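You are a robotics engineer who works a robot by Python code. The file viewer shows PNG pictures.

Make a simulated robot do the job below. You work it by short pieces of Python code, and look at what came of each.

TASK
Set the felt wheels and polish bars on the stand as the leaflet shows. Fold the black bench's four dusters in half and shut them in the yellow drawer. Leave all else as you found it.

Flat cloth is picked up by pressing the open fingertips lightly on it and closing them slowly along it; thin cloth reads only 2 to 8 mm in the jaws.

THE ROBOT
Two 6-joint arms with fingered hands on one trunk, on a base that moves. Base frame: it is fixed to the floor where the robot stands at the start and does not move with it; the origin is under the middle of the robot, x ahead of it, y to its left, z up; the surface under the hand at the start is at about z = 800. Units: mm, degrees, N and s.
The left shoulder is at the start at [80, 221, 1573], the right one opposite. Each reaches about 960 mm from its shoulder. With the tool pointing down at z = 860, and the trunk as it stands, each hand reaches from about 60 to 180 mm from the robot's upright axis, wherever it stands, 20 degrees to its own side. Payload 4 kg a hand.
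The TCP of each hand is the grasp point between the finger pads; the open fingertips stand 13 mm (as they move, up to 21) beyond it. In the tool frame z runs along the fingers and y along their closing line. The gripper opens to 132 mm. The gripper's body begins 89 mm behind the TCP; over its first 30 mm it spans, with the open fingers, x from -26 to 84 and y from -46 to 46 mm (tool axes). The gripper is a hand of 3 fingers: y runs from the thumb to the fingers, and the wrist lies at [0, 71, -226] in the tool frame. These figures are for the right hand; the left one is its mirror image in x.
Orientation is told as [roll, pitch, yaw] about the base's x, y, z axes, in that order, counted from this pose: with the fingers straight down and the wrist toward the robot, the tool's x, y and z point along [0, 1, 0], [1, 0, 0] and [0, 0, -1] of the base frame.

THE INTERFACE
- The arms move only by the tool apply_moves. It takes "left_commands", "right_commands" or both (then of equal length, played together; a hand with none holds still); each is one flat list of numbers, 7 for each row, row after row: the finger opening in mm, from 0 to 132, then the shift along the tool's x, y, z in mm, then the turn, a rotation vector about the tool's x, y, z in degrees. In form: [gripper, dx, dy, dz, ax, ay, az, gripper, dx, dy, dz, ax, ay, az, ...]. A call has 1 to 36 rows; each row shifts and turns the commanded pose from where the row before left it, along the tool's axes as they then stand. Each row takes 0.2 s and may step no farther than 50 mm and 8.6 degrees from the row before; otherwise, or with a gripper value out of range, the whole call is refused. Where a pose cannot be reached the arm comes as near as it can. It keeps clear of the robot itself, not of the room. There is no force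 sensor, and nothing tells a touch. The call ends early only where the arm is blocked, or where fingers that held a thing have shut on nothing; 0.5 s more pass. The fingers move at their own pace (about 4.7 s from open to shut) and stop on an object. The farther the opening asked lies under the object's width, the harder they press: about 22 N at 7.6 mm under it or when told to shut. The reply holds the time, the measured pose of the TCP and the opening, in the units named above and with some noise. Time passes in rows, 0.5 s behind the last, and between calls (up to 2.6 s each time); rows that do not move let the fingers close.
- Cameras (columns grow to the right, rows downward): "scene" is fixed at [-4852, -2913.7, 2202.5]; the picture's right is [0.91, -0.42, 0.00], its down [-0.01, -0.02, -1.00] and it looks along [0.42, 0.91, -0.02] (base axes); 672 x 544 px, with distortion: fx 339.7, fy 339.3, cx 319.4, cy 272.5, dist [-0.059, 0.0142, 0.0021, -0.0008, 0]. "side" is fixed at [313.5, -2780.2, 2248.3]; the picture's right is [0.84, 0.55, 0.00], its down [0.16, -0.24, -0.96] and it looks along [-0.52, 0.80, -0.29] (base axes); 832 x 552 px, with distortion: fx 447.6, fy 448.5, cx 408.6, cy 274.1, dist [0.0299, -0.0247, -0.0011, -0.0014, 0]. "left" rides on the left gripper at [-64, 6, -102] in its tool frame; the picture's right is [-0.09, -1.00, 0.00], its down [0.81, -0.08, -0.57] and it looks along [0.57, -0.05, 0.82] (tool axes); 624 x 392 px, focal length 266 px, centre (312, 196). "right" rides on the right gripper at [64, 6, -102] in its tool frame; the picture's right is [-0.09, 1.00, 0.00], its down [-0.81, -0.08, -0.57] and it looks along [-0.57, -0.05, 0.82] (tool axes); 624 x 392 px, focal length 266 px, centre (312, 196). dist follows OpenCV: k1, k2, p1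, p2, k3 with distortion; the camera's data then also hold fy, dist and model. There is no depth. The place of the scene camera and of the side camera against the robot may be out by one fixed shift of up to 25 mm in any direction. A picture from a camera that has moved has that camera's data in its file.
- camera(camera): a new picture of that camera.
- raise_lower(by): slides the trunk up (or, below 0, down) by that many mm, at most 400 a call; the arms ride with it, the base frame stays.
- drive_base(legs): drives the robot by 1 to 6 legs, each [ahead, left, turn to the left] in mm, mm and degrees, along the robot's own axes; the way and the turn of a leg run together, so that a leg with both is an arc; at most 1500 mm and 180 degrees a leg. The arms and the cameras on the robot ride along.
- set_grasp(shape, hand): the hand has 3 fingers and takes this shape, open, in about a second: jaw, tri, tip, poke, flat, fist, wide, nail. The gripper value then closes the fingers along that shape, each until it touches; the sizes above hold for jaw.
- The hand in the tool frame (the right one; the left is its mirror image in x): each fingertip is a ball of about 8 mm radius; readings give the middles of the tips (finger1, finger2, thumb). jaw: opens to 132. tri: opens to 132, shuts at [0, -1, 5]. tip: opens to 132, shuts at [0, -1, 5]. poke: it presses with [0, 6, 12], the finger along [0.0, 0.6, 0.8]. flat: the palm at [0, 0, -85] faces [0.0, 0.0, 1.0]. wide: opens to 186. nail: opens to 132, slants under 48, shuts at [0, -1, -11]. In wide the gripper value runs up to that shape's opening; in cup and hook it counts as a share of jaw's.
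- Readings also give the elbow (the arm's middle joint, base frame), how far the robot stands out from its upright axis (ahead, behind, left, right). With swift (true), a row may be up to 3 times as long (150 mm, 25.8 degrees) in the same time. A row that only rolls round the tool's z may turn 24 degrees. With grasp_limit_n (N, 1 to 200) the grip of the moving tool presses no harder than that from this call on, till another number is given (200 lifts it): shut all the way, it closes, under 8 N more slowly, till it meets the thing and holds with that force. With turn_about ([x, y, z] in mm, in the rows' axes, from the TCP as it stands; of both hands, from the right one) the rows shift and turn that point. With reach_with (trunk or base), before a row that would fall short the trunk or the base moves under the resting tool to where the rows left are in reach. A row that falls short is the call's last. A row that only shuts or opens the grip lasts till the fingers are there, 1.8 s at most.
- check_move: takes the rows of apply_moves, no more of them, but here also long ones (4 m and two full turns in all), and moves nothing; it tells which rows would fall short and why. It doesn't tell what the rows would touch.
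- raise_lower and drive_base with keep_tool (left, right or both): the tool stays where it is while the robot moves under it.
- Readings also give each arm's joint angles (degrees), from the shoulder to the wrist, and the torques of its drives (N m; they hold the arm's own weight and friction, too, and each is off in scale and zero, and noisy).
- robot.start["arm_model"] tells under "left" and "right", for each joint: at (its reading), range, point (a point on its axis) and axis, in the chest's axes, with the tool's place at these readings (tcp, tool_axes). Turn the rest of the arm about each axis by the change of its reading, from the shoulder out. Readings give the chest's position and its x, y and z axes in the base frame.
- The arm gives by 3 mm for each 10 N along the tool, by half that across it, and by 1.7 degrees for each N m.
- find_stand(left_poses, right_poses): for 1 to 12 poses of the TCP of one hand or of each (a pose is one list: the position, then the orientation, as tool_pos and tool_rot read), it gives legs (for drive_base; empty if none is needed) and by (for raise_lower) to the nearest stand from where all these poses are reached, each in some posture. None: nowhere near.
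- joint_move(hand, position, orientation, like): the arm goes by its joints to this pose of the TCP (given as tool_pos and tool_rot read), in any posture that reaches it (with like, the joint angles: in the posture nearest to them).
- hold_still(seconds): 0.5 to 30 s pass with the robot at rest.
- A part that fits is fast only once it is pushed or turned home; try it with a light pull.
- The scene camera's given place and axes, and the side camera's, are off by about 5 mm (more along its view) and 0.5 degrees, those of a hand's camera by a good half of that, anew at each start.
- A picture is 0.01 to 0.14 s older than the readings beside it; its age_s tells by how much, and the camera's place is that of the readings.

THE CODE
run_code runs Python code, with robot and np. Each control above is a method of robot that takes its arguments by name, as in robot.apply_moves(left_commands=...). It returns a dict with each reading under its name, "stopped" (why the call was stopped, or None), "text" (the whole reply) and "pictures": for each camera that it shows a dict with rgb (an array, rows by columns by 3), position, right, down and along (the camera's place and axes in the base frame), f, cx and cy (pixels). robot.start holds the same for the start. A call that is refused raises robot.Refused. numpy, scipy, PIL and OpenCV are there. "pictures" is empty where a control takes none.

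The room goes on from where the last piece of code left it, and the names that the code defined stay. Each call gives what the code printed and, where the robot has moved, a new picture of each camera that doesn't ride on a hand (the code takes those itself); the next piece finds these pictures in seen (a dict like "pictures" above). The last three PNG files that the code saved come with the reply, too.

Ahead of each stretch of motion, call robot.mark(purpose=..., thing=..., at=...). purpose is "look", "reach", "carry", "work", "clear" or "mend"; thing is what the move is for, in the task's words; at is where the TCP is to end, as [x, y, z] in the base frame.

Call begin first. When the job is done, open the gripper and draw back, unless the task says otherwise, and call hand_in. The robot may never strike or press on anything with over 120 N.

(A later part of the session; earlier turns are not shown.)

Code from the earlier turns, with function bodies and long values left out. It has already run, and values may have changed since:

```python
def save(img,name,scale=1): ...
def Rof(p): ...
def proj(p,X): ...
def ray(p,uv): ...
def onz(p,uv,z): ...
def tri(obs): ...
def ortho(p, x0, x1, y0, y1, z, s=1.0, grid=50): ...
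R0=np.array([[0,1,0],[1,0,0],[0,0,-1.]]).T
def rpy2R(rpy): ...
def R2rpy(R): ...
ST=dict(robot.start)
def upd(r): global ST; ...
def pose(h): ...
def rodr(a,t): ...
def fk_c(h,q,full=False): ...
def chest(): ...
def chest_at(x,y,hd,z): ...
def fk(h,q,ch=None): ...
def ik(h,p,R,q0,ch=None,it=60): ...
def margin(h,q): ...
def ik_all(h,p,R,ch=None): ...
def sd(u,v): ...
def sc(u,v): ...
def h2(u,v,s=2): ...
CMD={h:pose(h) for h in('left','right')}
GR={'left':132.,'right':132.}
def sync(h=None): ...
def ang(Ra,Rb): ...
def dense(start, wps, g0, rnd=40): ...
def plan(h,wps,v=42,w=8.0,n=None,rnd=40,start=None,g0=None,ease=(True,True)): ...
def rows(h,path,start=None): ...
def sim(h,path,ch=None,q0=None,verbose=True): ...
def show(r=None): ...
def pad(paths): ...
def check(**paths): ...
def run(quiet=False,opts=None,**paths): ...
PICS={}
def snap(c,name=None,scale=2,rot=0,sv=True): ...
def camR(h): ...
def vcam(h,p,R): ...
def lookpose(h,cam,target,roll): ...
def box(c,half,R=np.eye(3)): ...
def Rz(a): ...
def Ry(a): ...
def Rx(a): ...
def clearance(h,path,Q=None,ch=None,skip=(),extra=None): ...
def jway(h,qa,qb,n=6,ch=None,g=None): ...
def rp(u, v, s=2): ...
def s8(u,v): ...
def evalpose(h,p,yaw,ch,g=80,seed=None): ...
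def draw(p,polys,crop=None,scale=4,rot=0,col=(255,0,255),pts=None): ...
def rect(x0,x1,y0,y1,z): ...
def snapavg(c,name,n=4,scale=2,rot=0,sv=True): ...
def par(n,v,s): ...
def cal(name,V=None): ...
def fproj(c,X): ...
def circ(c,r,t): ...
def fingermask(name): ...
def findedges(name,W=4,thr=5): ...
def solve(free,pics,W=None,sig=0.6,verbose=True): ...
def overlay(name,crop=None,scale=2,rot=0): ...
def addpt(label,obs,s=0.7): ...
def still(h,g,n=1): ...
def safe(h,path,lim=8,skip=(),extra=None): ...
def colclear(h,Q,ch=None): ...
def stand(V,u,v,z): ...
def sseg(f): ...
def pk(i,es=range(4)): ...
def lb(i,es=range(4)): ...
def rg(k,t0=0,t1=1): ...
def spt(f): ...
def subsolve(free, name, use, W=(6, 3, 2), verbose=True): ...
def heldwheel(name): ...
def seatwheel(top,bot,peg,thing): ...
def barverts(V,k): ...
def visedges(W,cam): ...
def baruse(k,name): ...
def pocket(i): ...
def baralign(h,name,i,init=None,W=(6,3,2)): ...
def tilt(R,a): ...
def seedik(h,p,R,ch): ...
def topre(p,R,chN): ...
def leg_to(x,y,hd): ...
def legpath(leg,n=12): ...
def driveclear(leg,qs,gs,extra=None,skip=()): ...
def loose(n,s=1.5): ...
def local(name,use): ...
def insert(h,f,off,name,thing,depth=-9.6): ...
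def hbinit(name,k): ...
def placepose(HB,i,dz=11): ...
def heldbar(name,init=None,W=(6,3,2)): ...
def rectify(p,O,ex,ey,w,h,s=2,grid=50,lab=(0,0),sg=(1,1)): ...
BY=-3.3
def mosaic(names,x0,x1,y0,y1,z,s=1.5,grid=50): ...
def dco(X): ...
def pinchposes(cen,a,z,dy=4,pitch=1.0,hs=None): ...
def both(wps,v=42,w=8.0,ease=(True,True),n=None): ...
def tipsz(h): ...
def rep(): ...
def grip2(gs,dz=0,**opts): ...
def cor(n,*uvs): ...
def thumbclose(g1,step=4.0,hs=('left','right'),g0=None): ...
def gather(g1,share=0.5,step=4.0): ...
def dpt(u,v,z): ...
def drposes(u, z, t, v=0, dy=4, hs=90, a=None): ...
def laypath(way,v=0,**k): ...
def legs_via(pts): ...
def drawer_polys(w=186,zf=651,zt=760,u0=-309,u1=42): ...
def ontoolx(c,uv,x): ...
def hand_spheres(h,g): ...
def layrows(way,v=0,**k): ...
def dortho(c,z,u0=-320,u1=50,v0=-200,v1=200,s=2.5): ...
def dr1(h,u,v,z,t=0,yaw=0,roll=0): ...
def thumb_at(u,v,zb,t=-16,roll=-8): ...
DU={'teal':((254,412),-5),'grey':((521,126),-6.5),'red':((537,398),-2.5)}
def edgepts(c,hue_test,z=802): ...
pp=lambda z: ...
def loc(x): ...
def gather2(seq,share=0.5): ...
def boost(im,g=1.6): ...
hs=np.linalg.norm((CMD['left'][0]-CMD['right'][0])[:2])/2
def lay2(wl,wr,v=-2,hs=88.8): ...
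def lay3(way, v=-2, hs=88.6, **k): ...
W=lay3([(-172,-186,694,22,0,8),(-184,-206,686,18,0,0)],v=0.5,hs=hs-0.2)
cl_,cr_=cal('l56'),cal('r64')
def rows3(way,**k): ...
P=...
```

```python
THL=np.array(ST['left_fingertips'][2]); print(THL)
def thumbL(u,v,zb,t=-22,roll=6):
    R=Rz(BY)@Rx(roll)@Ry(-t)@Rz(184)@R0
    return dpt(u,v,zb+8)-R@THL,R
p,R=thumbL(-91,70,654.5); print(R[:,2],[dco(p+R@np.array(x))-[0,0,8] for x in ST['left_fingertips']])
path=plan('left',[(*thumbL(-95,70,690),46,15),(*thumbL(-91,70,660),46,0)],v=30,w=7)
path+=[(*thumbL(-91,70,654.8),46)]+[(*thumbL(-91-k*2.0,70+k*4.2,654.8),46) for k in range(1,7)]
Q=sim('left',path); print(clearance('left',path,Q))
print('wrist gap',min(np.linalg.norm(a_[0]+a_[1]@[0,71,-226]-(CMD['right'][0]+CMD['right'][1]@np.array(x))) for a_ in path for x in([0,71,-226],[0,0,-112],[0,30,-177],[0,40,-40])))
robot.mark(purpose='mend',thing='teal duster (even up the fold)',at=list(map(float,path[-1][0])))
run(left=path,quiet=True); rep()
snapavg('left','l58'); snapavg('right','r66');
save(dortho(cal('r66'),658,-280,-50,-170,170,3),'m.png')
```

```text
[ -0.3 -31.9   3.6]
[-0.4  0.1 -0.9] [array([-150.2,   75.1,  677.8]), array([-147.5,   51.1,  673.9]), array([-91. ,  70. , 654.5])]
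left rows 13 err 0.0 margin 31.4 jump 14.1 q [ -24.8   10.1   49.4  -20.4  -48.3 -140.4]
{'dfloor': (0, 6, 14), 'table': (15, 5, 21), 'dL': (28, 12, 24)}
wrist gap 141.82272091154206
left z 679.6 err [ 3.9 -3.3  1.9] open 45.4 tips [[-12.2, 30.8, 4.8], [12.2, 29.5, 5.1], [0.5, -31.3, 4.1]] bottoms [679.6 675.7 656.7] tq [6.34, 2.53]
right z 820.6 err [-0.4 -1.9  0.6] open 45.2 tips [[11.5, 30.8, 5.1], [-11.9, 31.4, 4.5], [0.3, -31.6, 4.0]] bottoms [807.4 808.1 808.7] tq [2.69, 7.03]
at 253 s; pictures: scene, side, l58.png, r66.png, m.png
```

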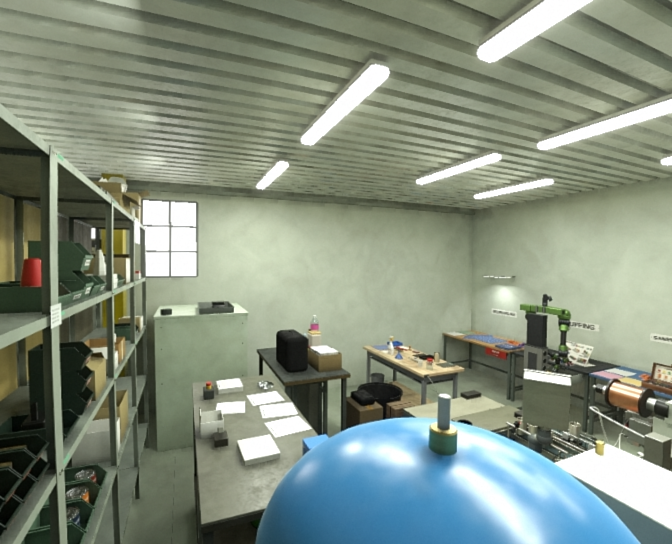

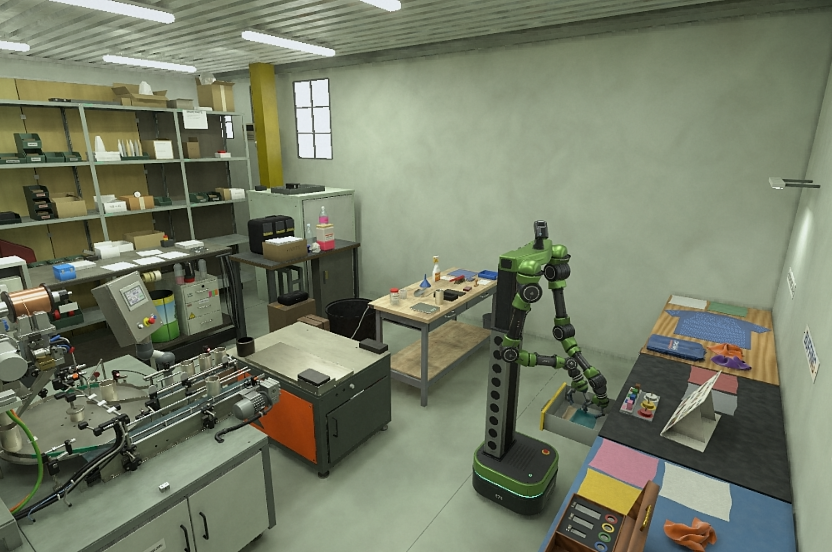

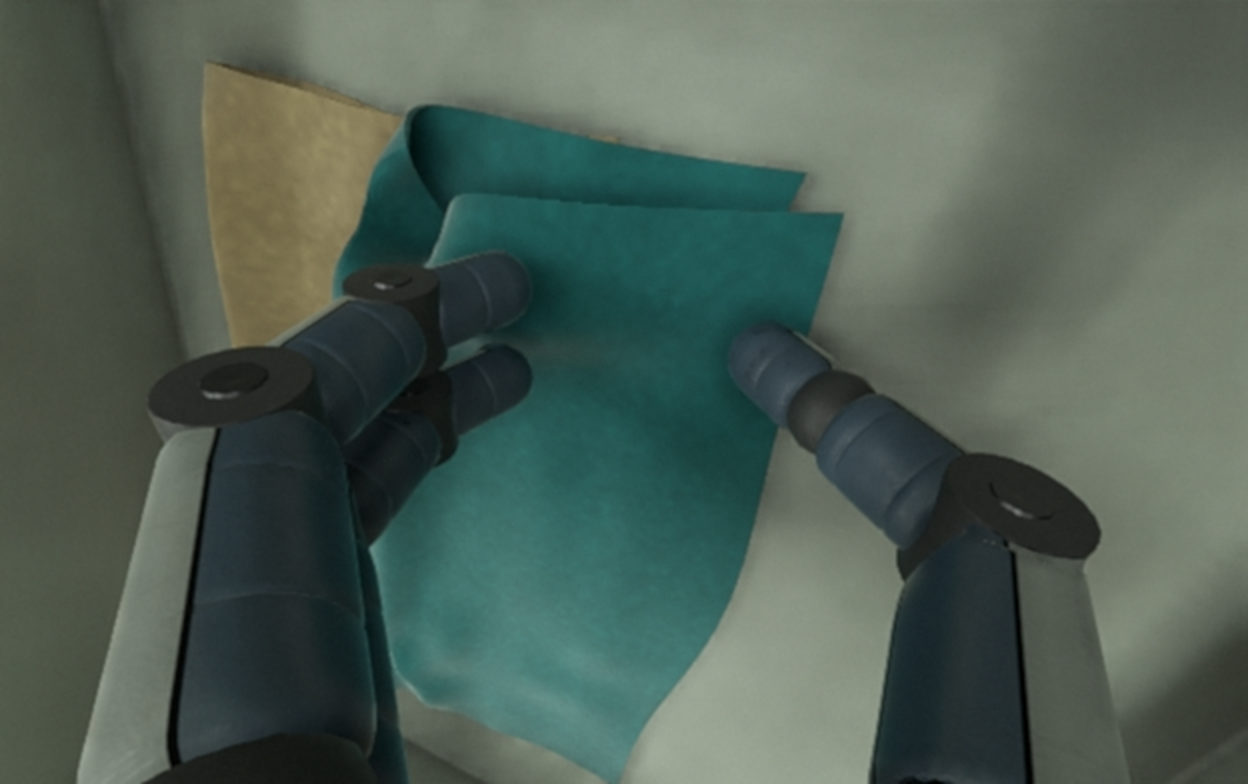

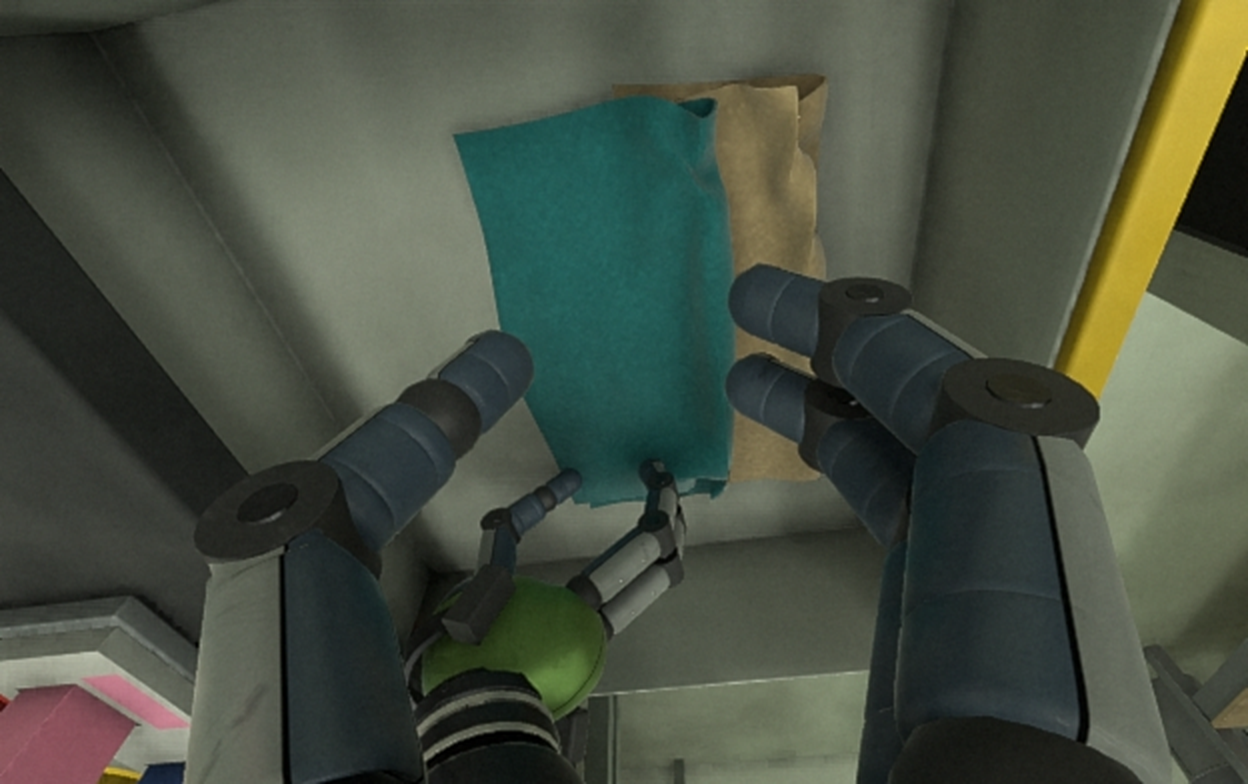

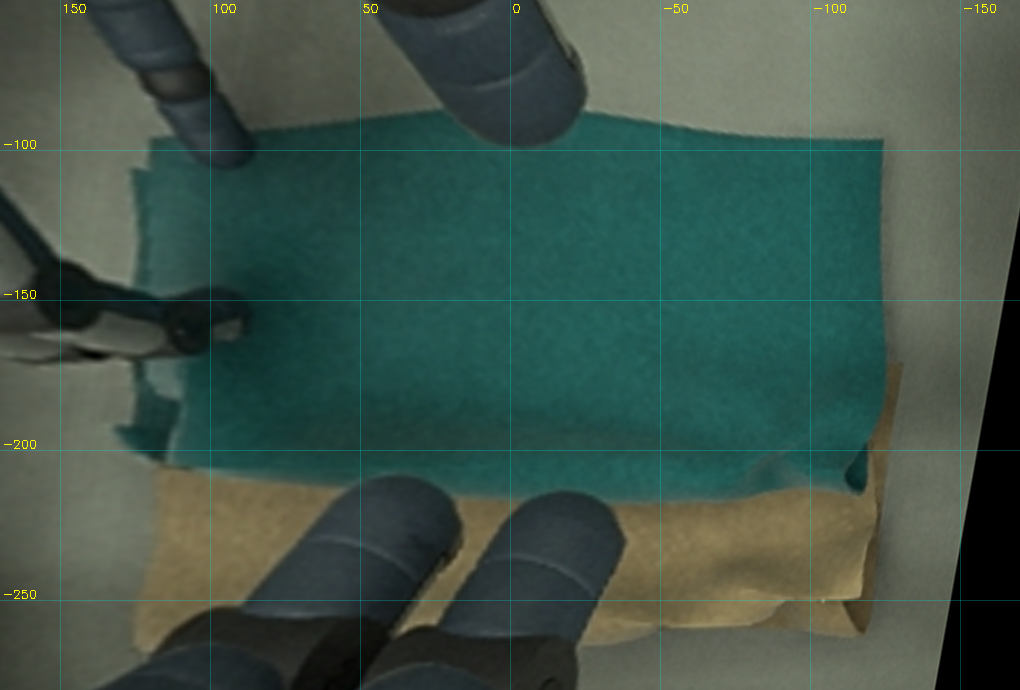

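```python
cen,a=DU['red']; TB=(-203,438,BY); HS2=103
chN=chest_at(TB[0]+1.5,TB[1]+2,TB[2],1480)
ctr=np.array(TB[:2])+Rz(BY)[:2,:2]@[470,0]
hov={h:topre(*pr,chN) for h,pr in pinchposes(ctr,a,925,pitch=1.3,hs=HS2).items()}
pl_,Rl=CMD['left']
W={'left':[(pl_+[-3,0,14],Rl,46,5),(dpt(-135,95,790),dr1('left',0,0,0,-5,4,1)[1],49,50),(*hov['left'],52,0)],
   'right':[(CMD['right'][0]+[0,0,30],CMD['right'][1],48,20),(*hov['right'],52,0)]}
P=both(W,v=40)
for h in P:
    Q=sim(h,P[h]); print(clearance(h,P[h],Q))
d=min(np.linalg.norm((a_[0]+a_[1]@[0,71,-226])-(b_[0]+b_[1]@[0,71,-226])) for a_,b_ in zip(P['left'],P['right'])); print('wrist dist',d)
robot.mark(purpose='clear',thing='teal duster',at=list(map(float,hov['left'][0])))
run(**P)
snapavg('left','l59',sv=False); snapavg('right','r67',sv=False);
save(np.vstack([dortho(cal('l59'),658,-290,-60,-170,170,3),dortho(cal('r67'),658,-290,-60,-170,170,3)]),'m.png')
EXTRA=None
L,cl=legs_via([TB]); print(L,cl)
```

```text
left rows 8 err 0.0 margin 19.1 jump 16.8 q [ -21.4   -4.8  109.2  -17.2  -69.7 -152.9]
{'dfloor': (19, 0, 14), 'table': (32, 0, 21), 'dL': (40, 0, 24)}
right rows 8 err 0.0 margin 16.2 jump 4.4 q [ -20.1   -4.8  109.2  -15.4  -68.9 -155.8]
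{}
wrist dist 189.34208530832663
left [8.3, -205.4, 924.8] [-0.3, -1.3, -178.7] open 51.0 cmd err [ 0.5 -1.2 -0.1] 0.2 q [ -21.7   -5.   109.5  -17.4  -69.8 -152.8]
right [-2.0, -411.7, 925.4] [-0.3, -1.2, 173.5] open 51.0 cmd err [-0.5 -1.7  0.6] 0.4 q [ -19.8   -5.4  110.   -15.   -68.7 -156.1]
t 255.3 base [-466.4, -275.2, -3.4] chest [-463.0, -277.0, 1480.1] stopped None
[[221.27393009446595, 727.373215476903, 0.10000000000000009]] {'rightblS': 55, 'rightgS': 49, 'rightbrS': 48}
at 255 s; pictures: scene, side, m.png
```

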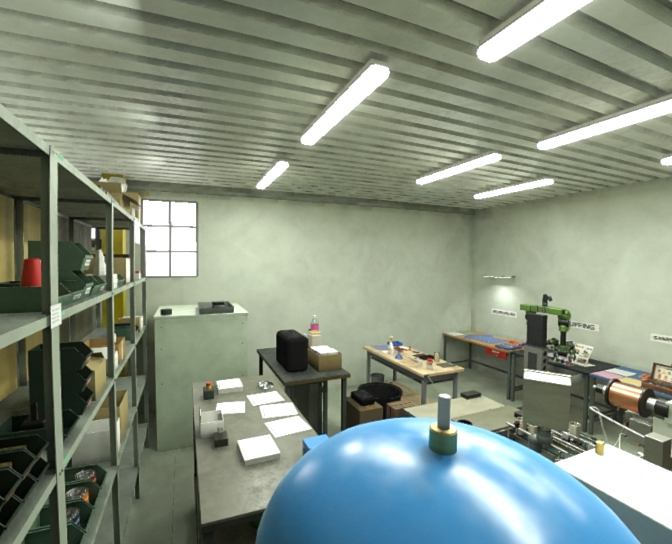

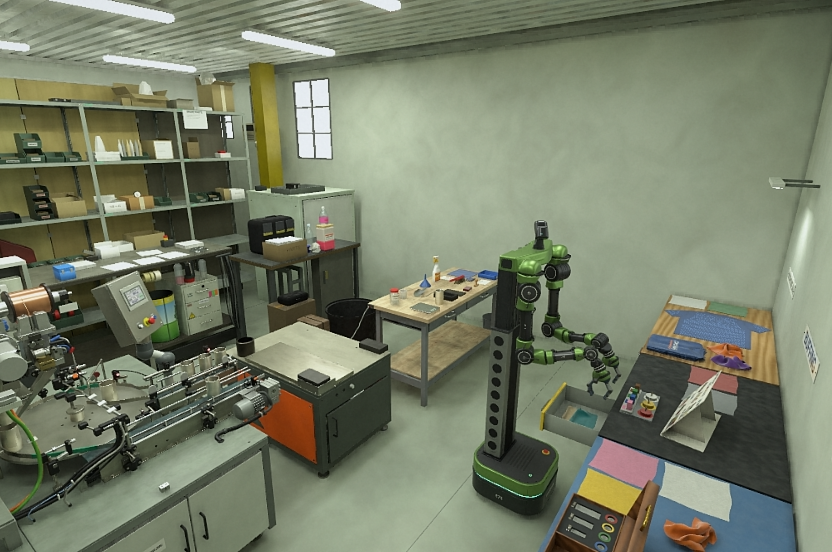

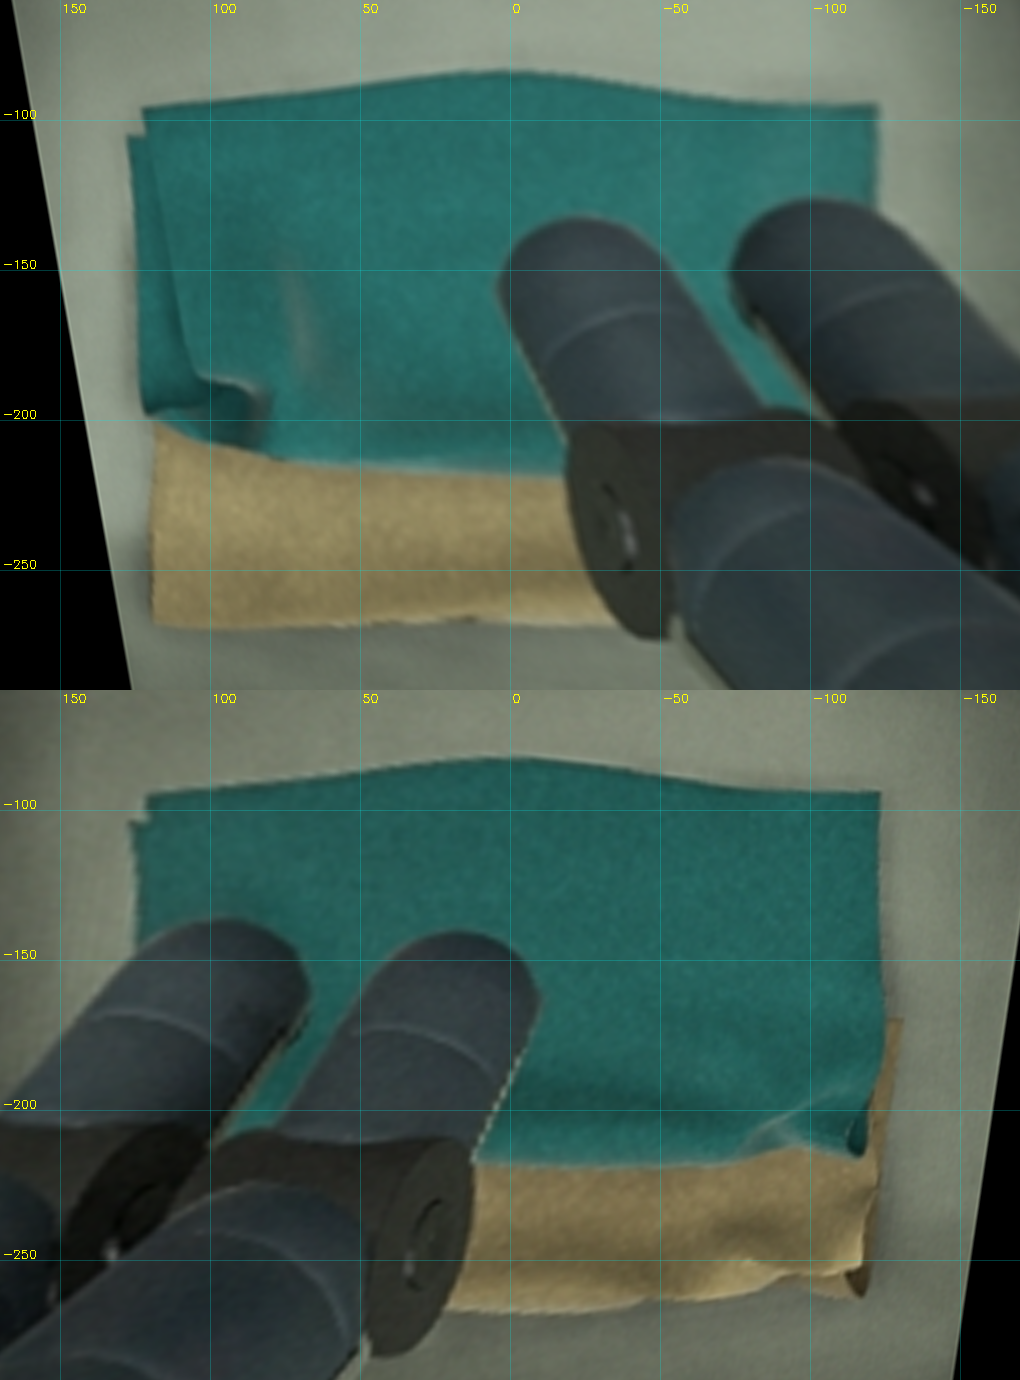

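```python
L,cl=legs_via([(-200,425,-3.6)]); print(L,cl)
robot.mark(purpose='reach',thing='red duster',at=[537,398,955])
r=upd(robot.drive_base(legs=L)); sync(); show()
hv=pinchposes(np.array(cen)+[2,0],a,955,pitch=1.3,hs=HS2)
P=both({h:[(*hv[h],52,0)] for h in hv},v=45)
ok=True
for h in P:
    Q=sim(h,P[h]); print(clearance(h,P[h],Q)); ok&=np.linalg.norm(fk(h,Q[-1])[0]-hv[h][0])<1 and min(margin(h,q) for q in Q)>3
if ok:
    run(**P)
    snapavg('left','l60'); snapavg('right','r68');
    save(mosaic(['l60','r68'],350,720,220,580,802,s=2.5),'m.png')
```

```text
[[223.15703621313125, 715.1576798694997, -0.20000000000000018]] {'rightblS': 54, 'rightgS': 49, 'rightbrS': 48}
left [293.7, 501.2, 924.1] [-0.1, -1.4, -179.8] open 51.0 cmd err [0. 0. 0.] 0.0 q [ -21.7   -5.   109.6  -17.4  -69.8 -152.8]
right [279.0, 295.0, 925.0] [0.1, -1.4, 172.4] open 51.0 cmd err [0. 0. 0.] 0.0 q [ -19.9   -5.3  110.   -15.2  -68.9 -156.1]
t 259.3 base [-183.0, 441.4, -4.6] chest [-178.2, 440.1, 1480.1] stopped None
left rows 7 err 0.0 margin 11.8 jump 10.3 q [ -11.    33.4   62.1  -12.6  -58.6 -160.1]
{}
right rows 7 err 0.0 margin 10.1 jump 11.4 q [ -13.1   35.8   57.9  -11.2  -56.4 -161.8]
{}
left [542.0, 499.0, 956.3] [-0.3, -1.2, -178.5] open 51.1 cmd err [-1.5 -1.9  1.3] 0.2 q [ -10.9   32.7   63.8  -12.6  -59.4 -160.4]
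right [533.4, 292.6, 955.4] [-0.1, -1.4, 173.4] open 51.1 cmd err [-1.1 -2.5  0.4] 0.2 q [ -13.2   35.3   59.1  -11.3  -57.2 -161.7]
t 261.3 base [-183.3, 440.9, -4.6] chest [-177.6, 436.3, 1480.1] stopped None
at 261 s; pictures: scene, side, l60.png, r68.png, m.png
```

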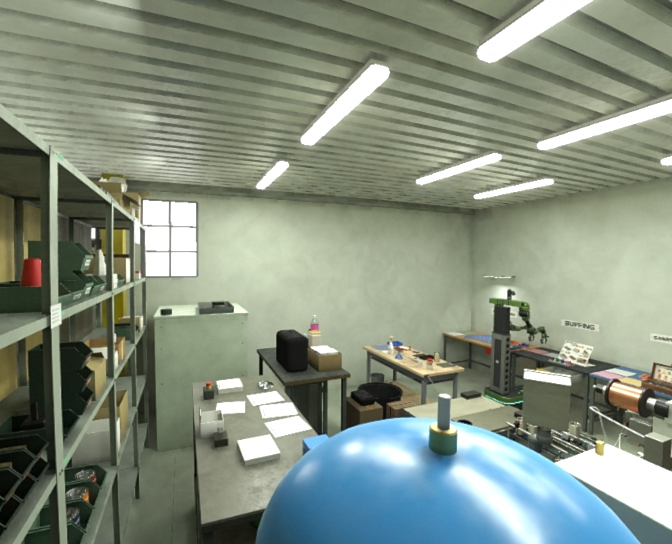

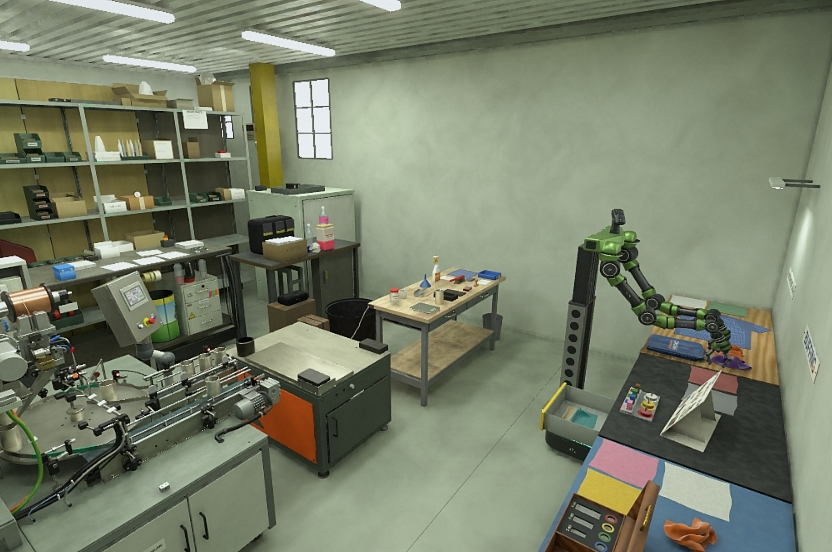

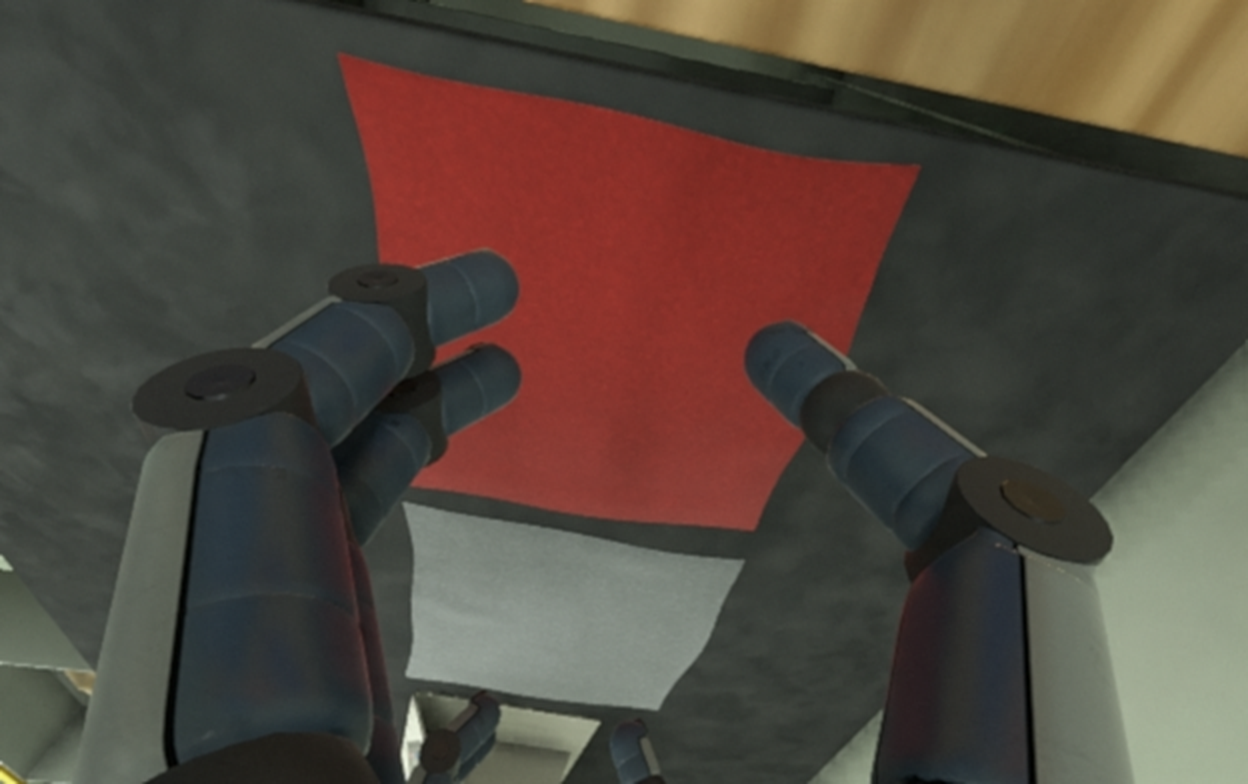

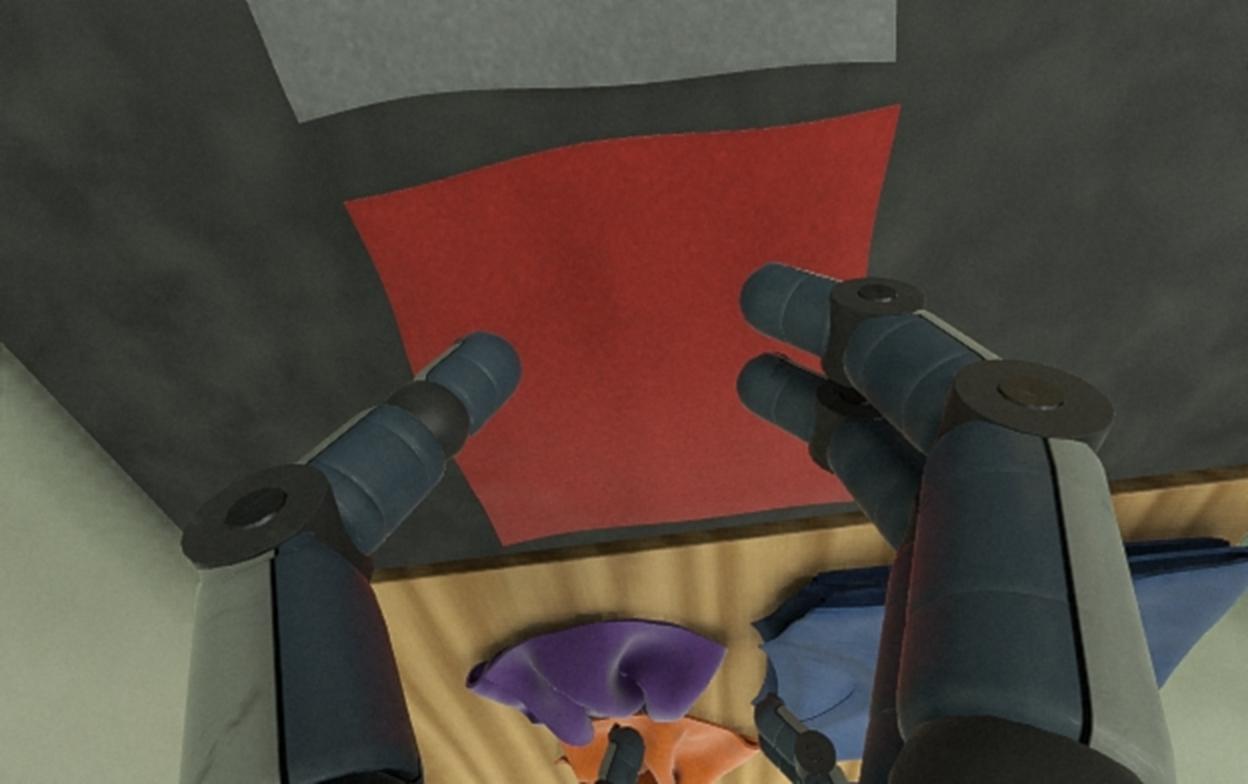

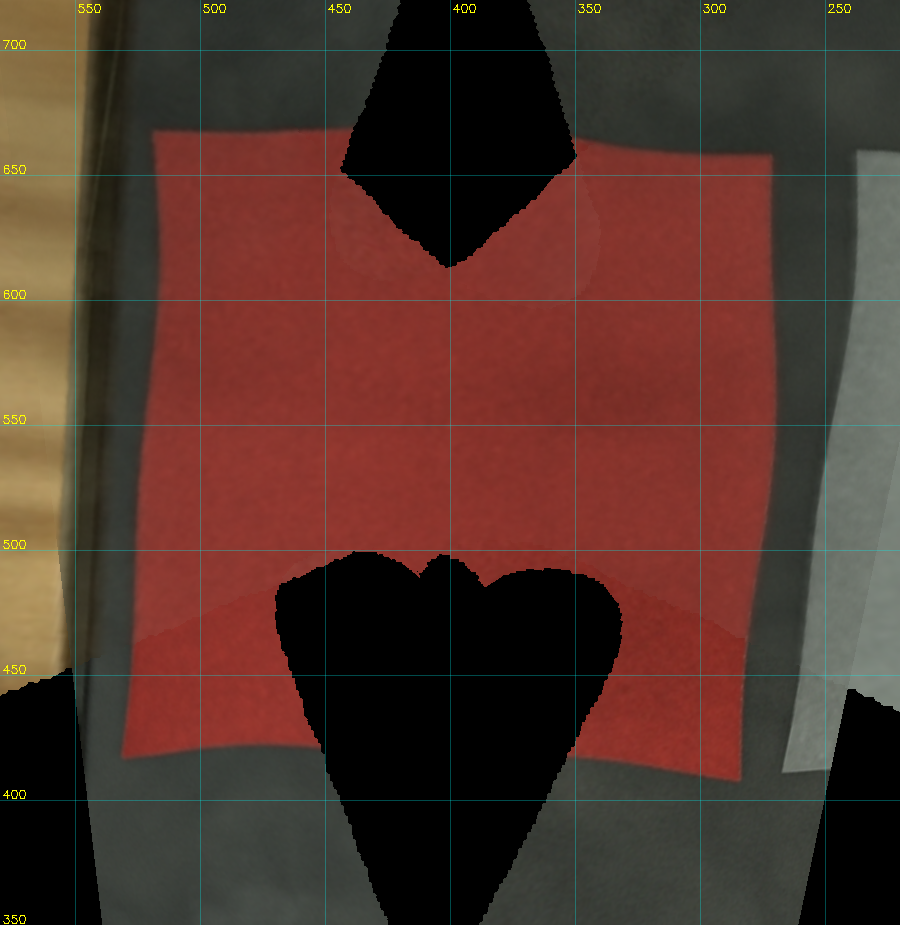

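```python
cl_,cr_=cal('l60'),cal('r68')
print('far left',tri([(cl_,h2(921,166)),(cr_,h2(503,546))]))
print('far right',tri([(cl_,h2(755,530)),(cr_,h2(343,202))]))
NL,FL=cor('l60',(337,52),(921,166)); NR,FR=cor('r68',(901,103),(343,202))
ML,MR=(NL+FL)/2,(NR+FR)/2; cen=(ML+MR)/2; d=ML-MR; a=np.degrees(np.arctan2(-d[0],d[1])); print(cen,a,np.linalg.norm(NL-FL),np.linalg.norm(NR-FR),np.linalg.norm(d))
Ra=Rz(-a)[:2,:2]
print('L',[loc(x) for x in cor('l60',(352,105),(368,170),(905,205),(885,255),(520,93),(600,107),(680,128))])
print('R',[loc(x) for x in cor('r68',(890,150),(877,210),(362,235),(385,290),(720,132),(620,140),(530,155))])
robot.mark(purpose='reach',thing='red duster',at=[float(cen[0]),float(cen[1]),812])
r=upd(robot.raise_lower(by=-80)); 
for h in CMD: print(h,pose(h)[0]-CMD[h][0]); CMD[h]=(CMD[h][0]+[0,0,-80],CMD[h][1])
show()
```

```text
far left (array([667.5, 518.7, 802.6]), [array([0.1, 0. ]), array([ 0.1, -0. ])])
far right (array([658.5, 271.5, 801.7]), [array([0.1, 0. ]), array([ 0.1, -0. ])])
[537.6 401.4] -2.1597104758086867 251.17172405789447 251.37213347647887 247.6469568891427
L [array([-122.2,  106.9]), array([-118.6,   81. ]), array([126.4, 105. ]), array([127.7,  81. ]), array([-51.8, 122.6]), array([-18.1, 122.7]), array([ 16.9, 120.2])]
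R [array([-123.2, -103.9]), array([-120.2,  -77.5]), array([ 124. , -109.3]), array([125.2, -80.7]), array([ -48.2, -124.5]), array([  -4.6, -128.9]), array([  35.8, -129.8])]
left [ -1.   -2.2 -78.4]
right [ -0.8  -2.9 -79.3]
left [542.5, 498.7, 876.6] [-0.3, -1.2, -178.5] open 51.1 cmd err [-1.  -2.2  1.6] 0.2 q [ -11.    32.6   64.   -12.6  -59.5 -160.4]
right [533.7, 292.2, 875.7] [0.0, -1.4, 173.4] open 51.1 cmd err [-0.8 -2.9  0.7] 0.2 q [ -13.3   35.3   59.4  -11.3  -57.3 -161.8]
t 262.8 base [-183.2, 440.9, -4.6] chest [-176.9, 436.2, 1399.8] stopped None
at 263 s; pictures: scene, side
```

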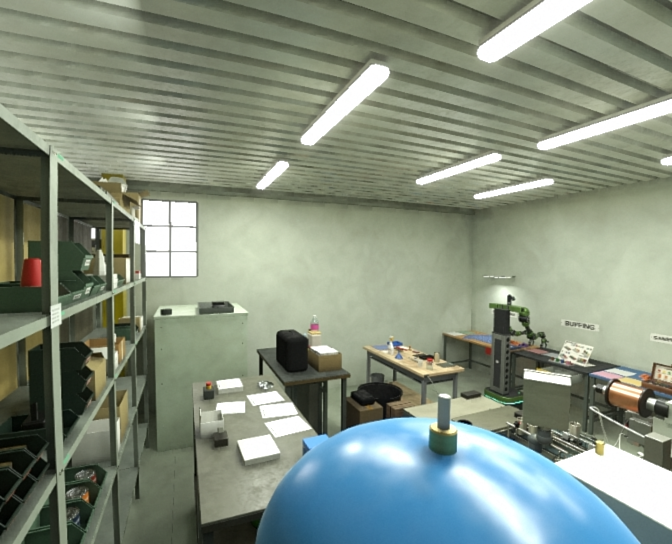

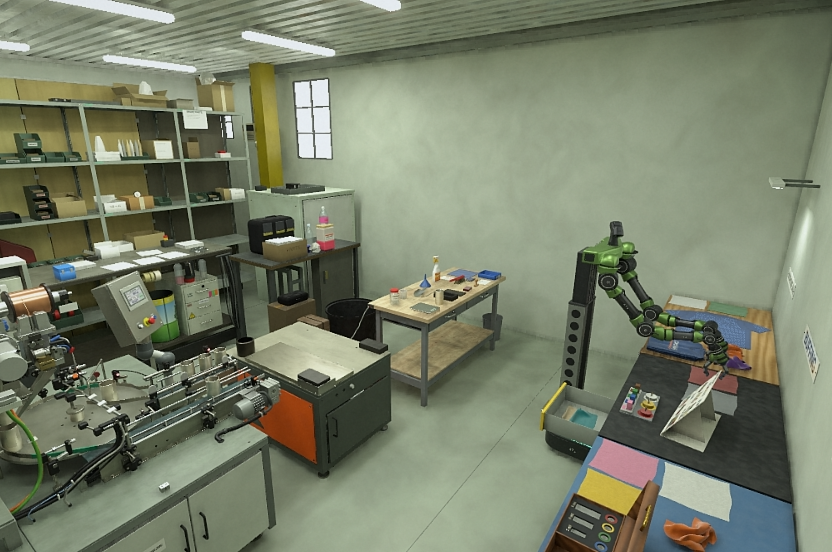

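```python
sync()
def pinch2(cen,a,xl,xr,yl,yr,z,dy=4,pitch=1.3):
    o={}
    for h,s,x,y in(('left',1,xl,yl),('right',-1,xr,yr)):
        o[h]=(np.array([cen[0],cen[1],z])+Rz(a)@[x,y,0],Rz(a)@Ry(pitch)@Rz(180+s*dy)@R0)
    return o
pp=lambda z: pinch2(cen,a,7,-1,121.5-22,-129.3+22,z)
P=both({h:[(*pp(835)[h],52,12),(*pp(821)[h],52,0)] for h in('left','right')},v=24)
for h in P:
    P[h]+=[(*pp(816)[h],52),(*pp(812.5)[h],52)]
    sim(h,P[h])
run(quiet=True,opts=dict(grasp_limit_n=22),**P); rep()
snapavg('left','l61'); snapavg('right','r69');
```

```text
left rows 6 err 0.0 margin 12.2 jump 4.8 q [ -10.6   35.8   47.7  -14.7  -46.9 -156.6]
right rows 6 err 0.0 margin 10.5 jump 4.2 q [ -13.4   37.4   44.9  -13.3  -45.2 -158.8]
left z 815.5 err [0.6 0.1 3. ] open 50.8 tips [[-12.0, 33.3, 4.8], [12.2, 32.6, 4.4], [-0.6, -34.1, 3.7]] bottoms [803.3 803.7 803.1] tq [16.85, 4.22]
right z 814.6 err [-0.   0.4  2.1] open 51.4 tips [[12.1, 33.8, 5.2], [-12.1, 33.0, 4.6], [-0.5, -34.9, 4.2]] bottoms [802.  802.5 801.9] tq [18.43, 5.01]
at 265 s; pictures: scene, side, l61.png, r69.png
```

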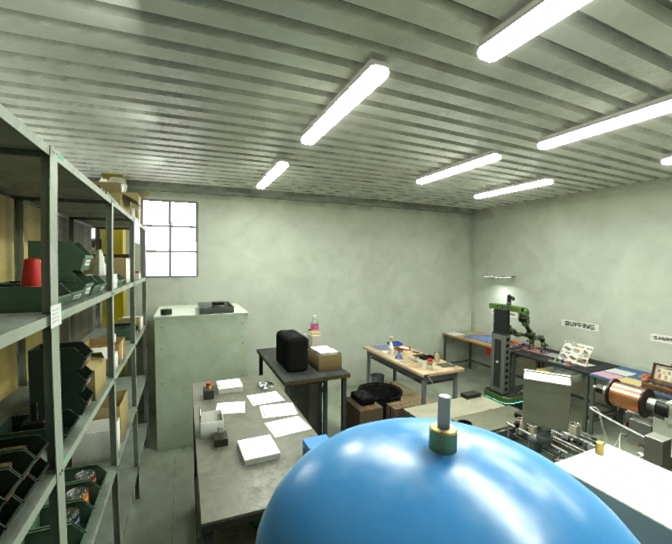

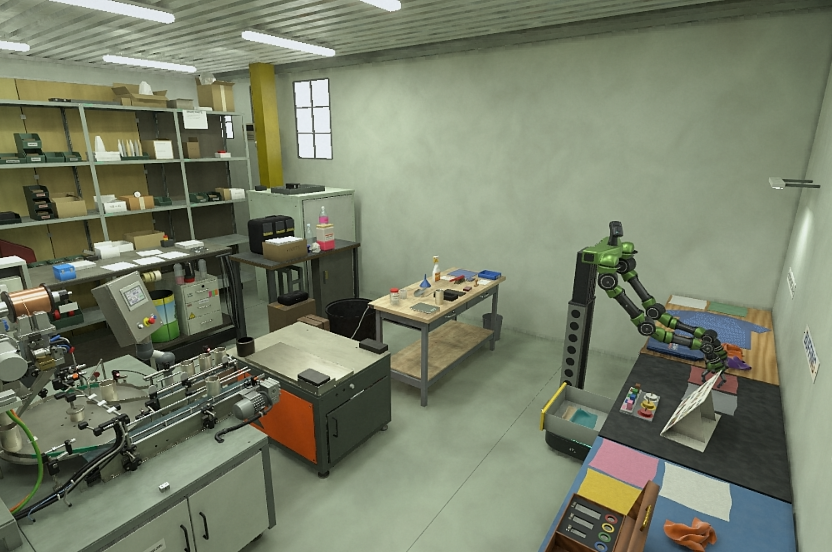

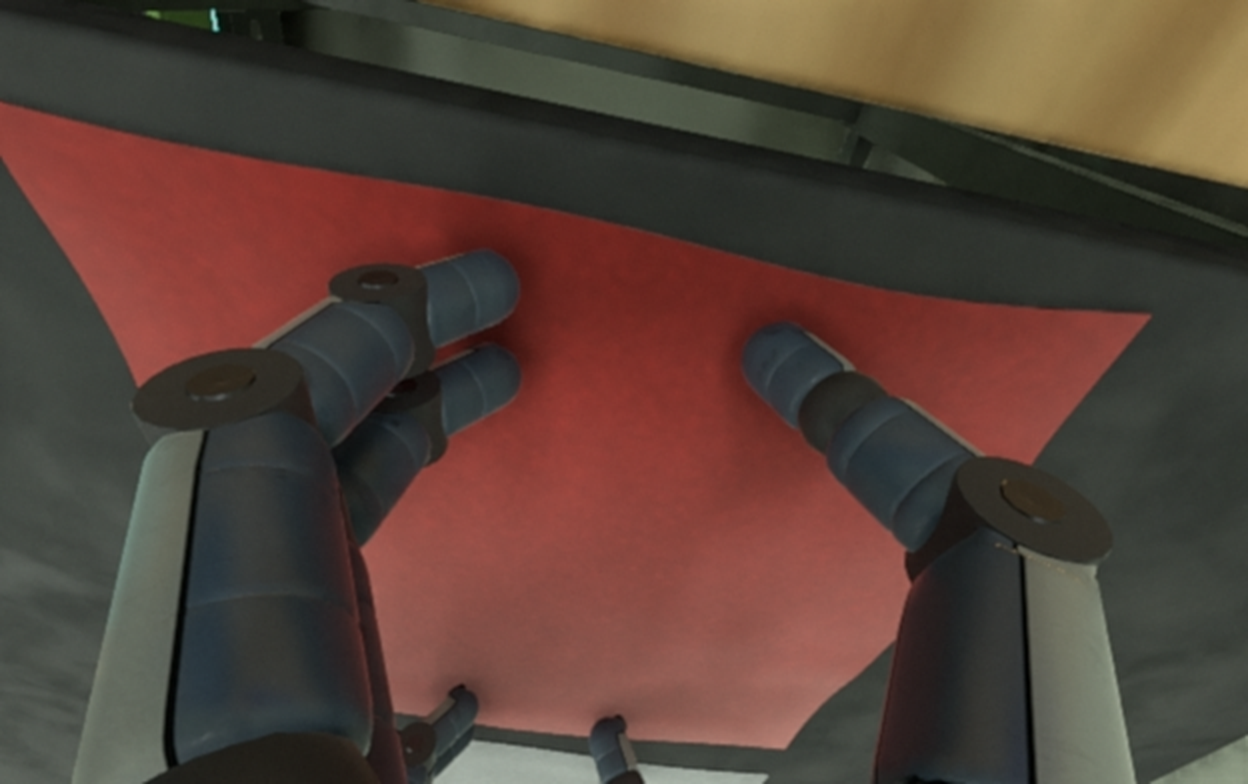

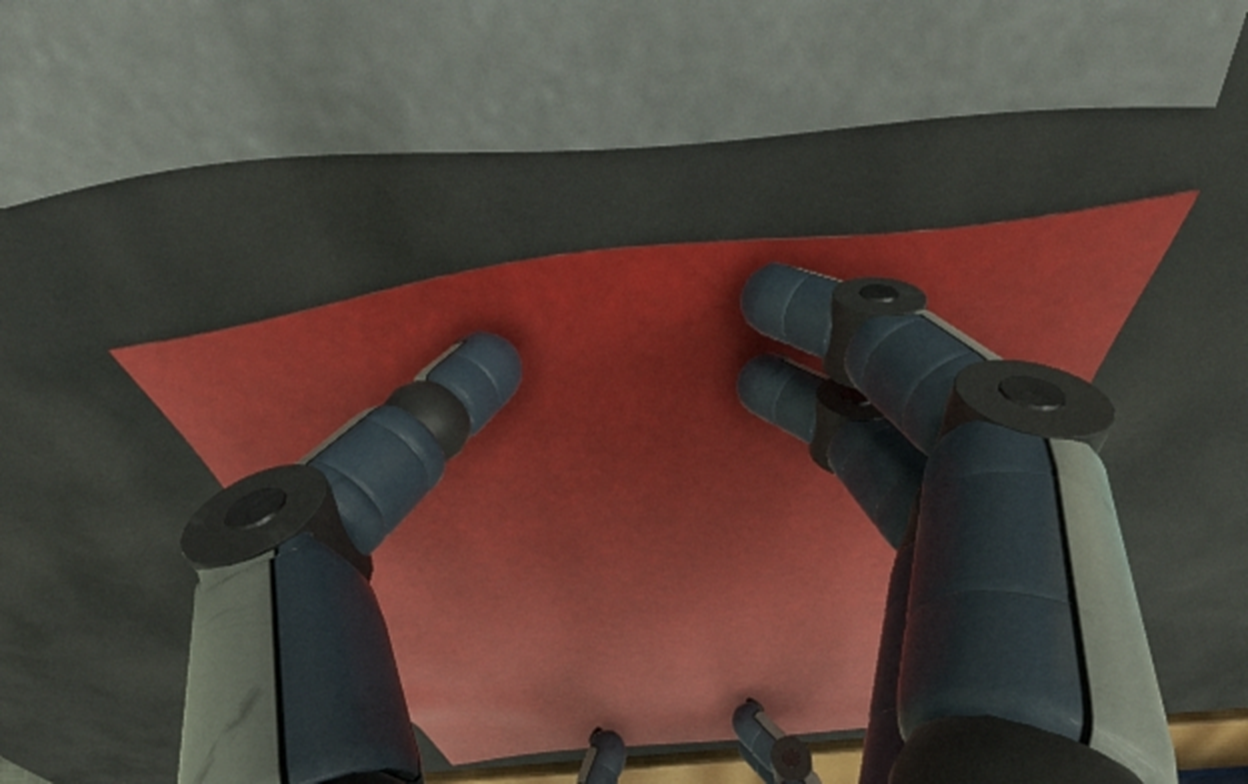

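```python
def gather3(gs,share=0.3,dz={'left':0,'right':0},sink=0.0):
    paths={}
    for h in GR:
        p,R=CMD[h]; g=GR[h]; y=R[:,1].copy(); y[2]=0; y/=np.linalg.norm(y)
        paths[h]=[(p+y*(g-gg)/2*share+[0,0,dz[h]-sink*(g-gg)],R,gg) for gg in gs]
    run(quiet=True,**paths)
try: gather3([48,44,40,36,32,28,24,20],0.3,{'left':0.1,'right':-0.7},sink=0.01)
except RuntimeError: pass
rep()
snapavg('left','l62'); snapavg('right','r70');
```

```text
left z 812.8 err [ 0.1 -0.7  0.5] open 15.6 tips [[-11.8, 12.9, 2.6], [12.1, 11.9, 2.9], [0.3, -10.3, 0.6]] bottoms [802.5 802.2 803.9] tq [18.11, 5.76]
right z 812.3 err [0.4 0.4 0.8] open 14.7 tips [[12.5, 10.4, 2.3], [-11.6, 8.3, 2.7], [-0.2, -9.8, 0.8]] bottoms [802.2 801.7 803.3] tq [18.45, 5.69]
at 270 s; pictures: scene, side, l62.png, r70.png
```

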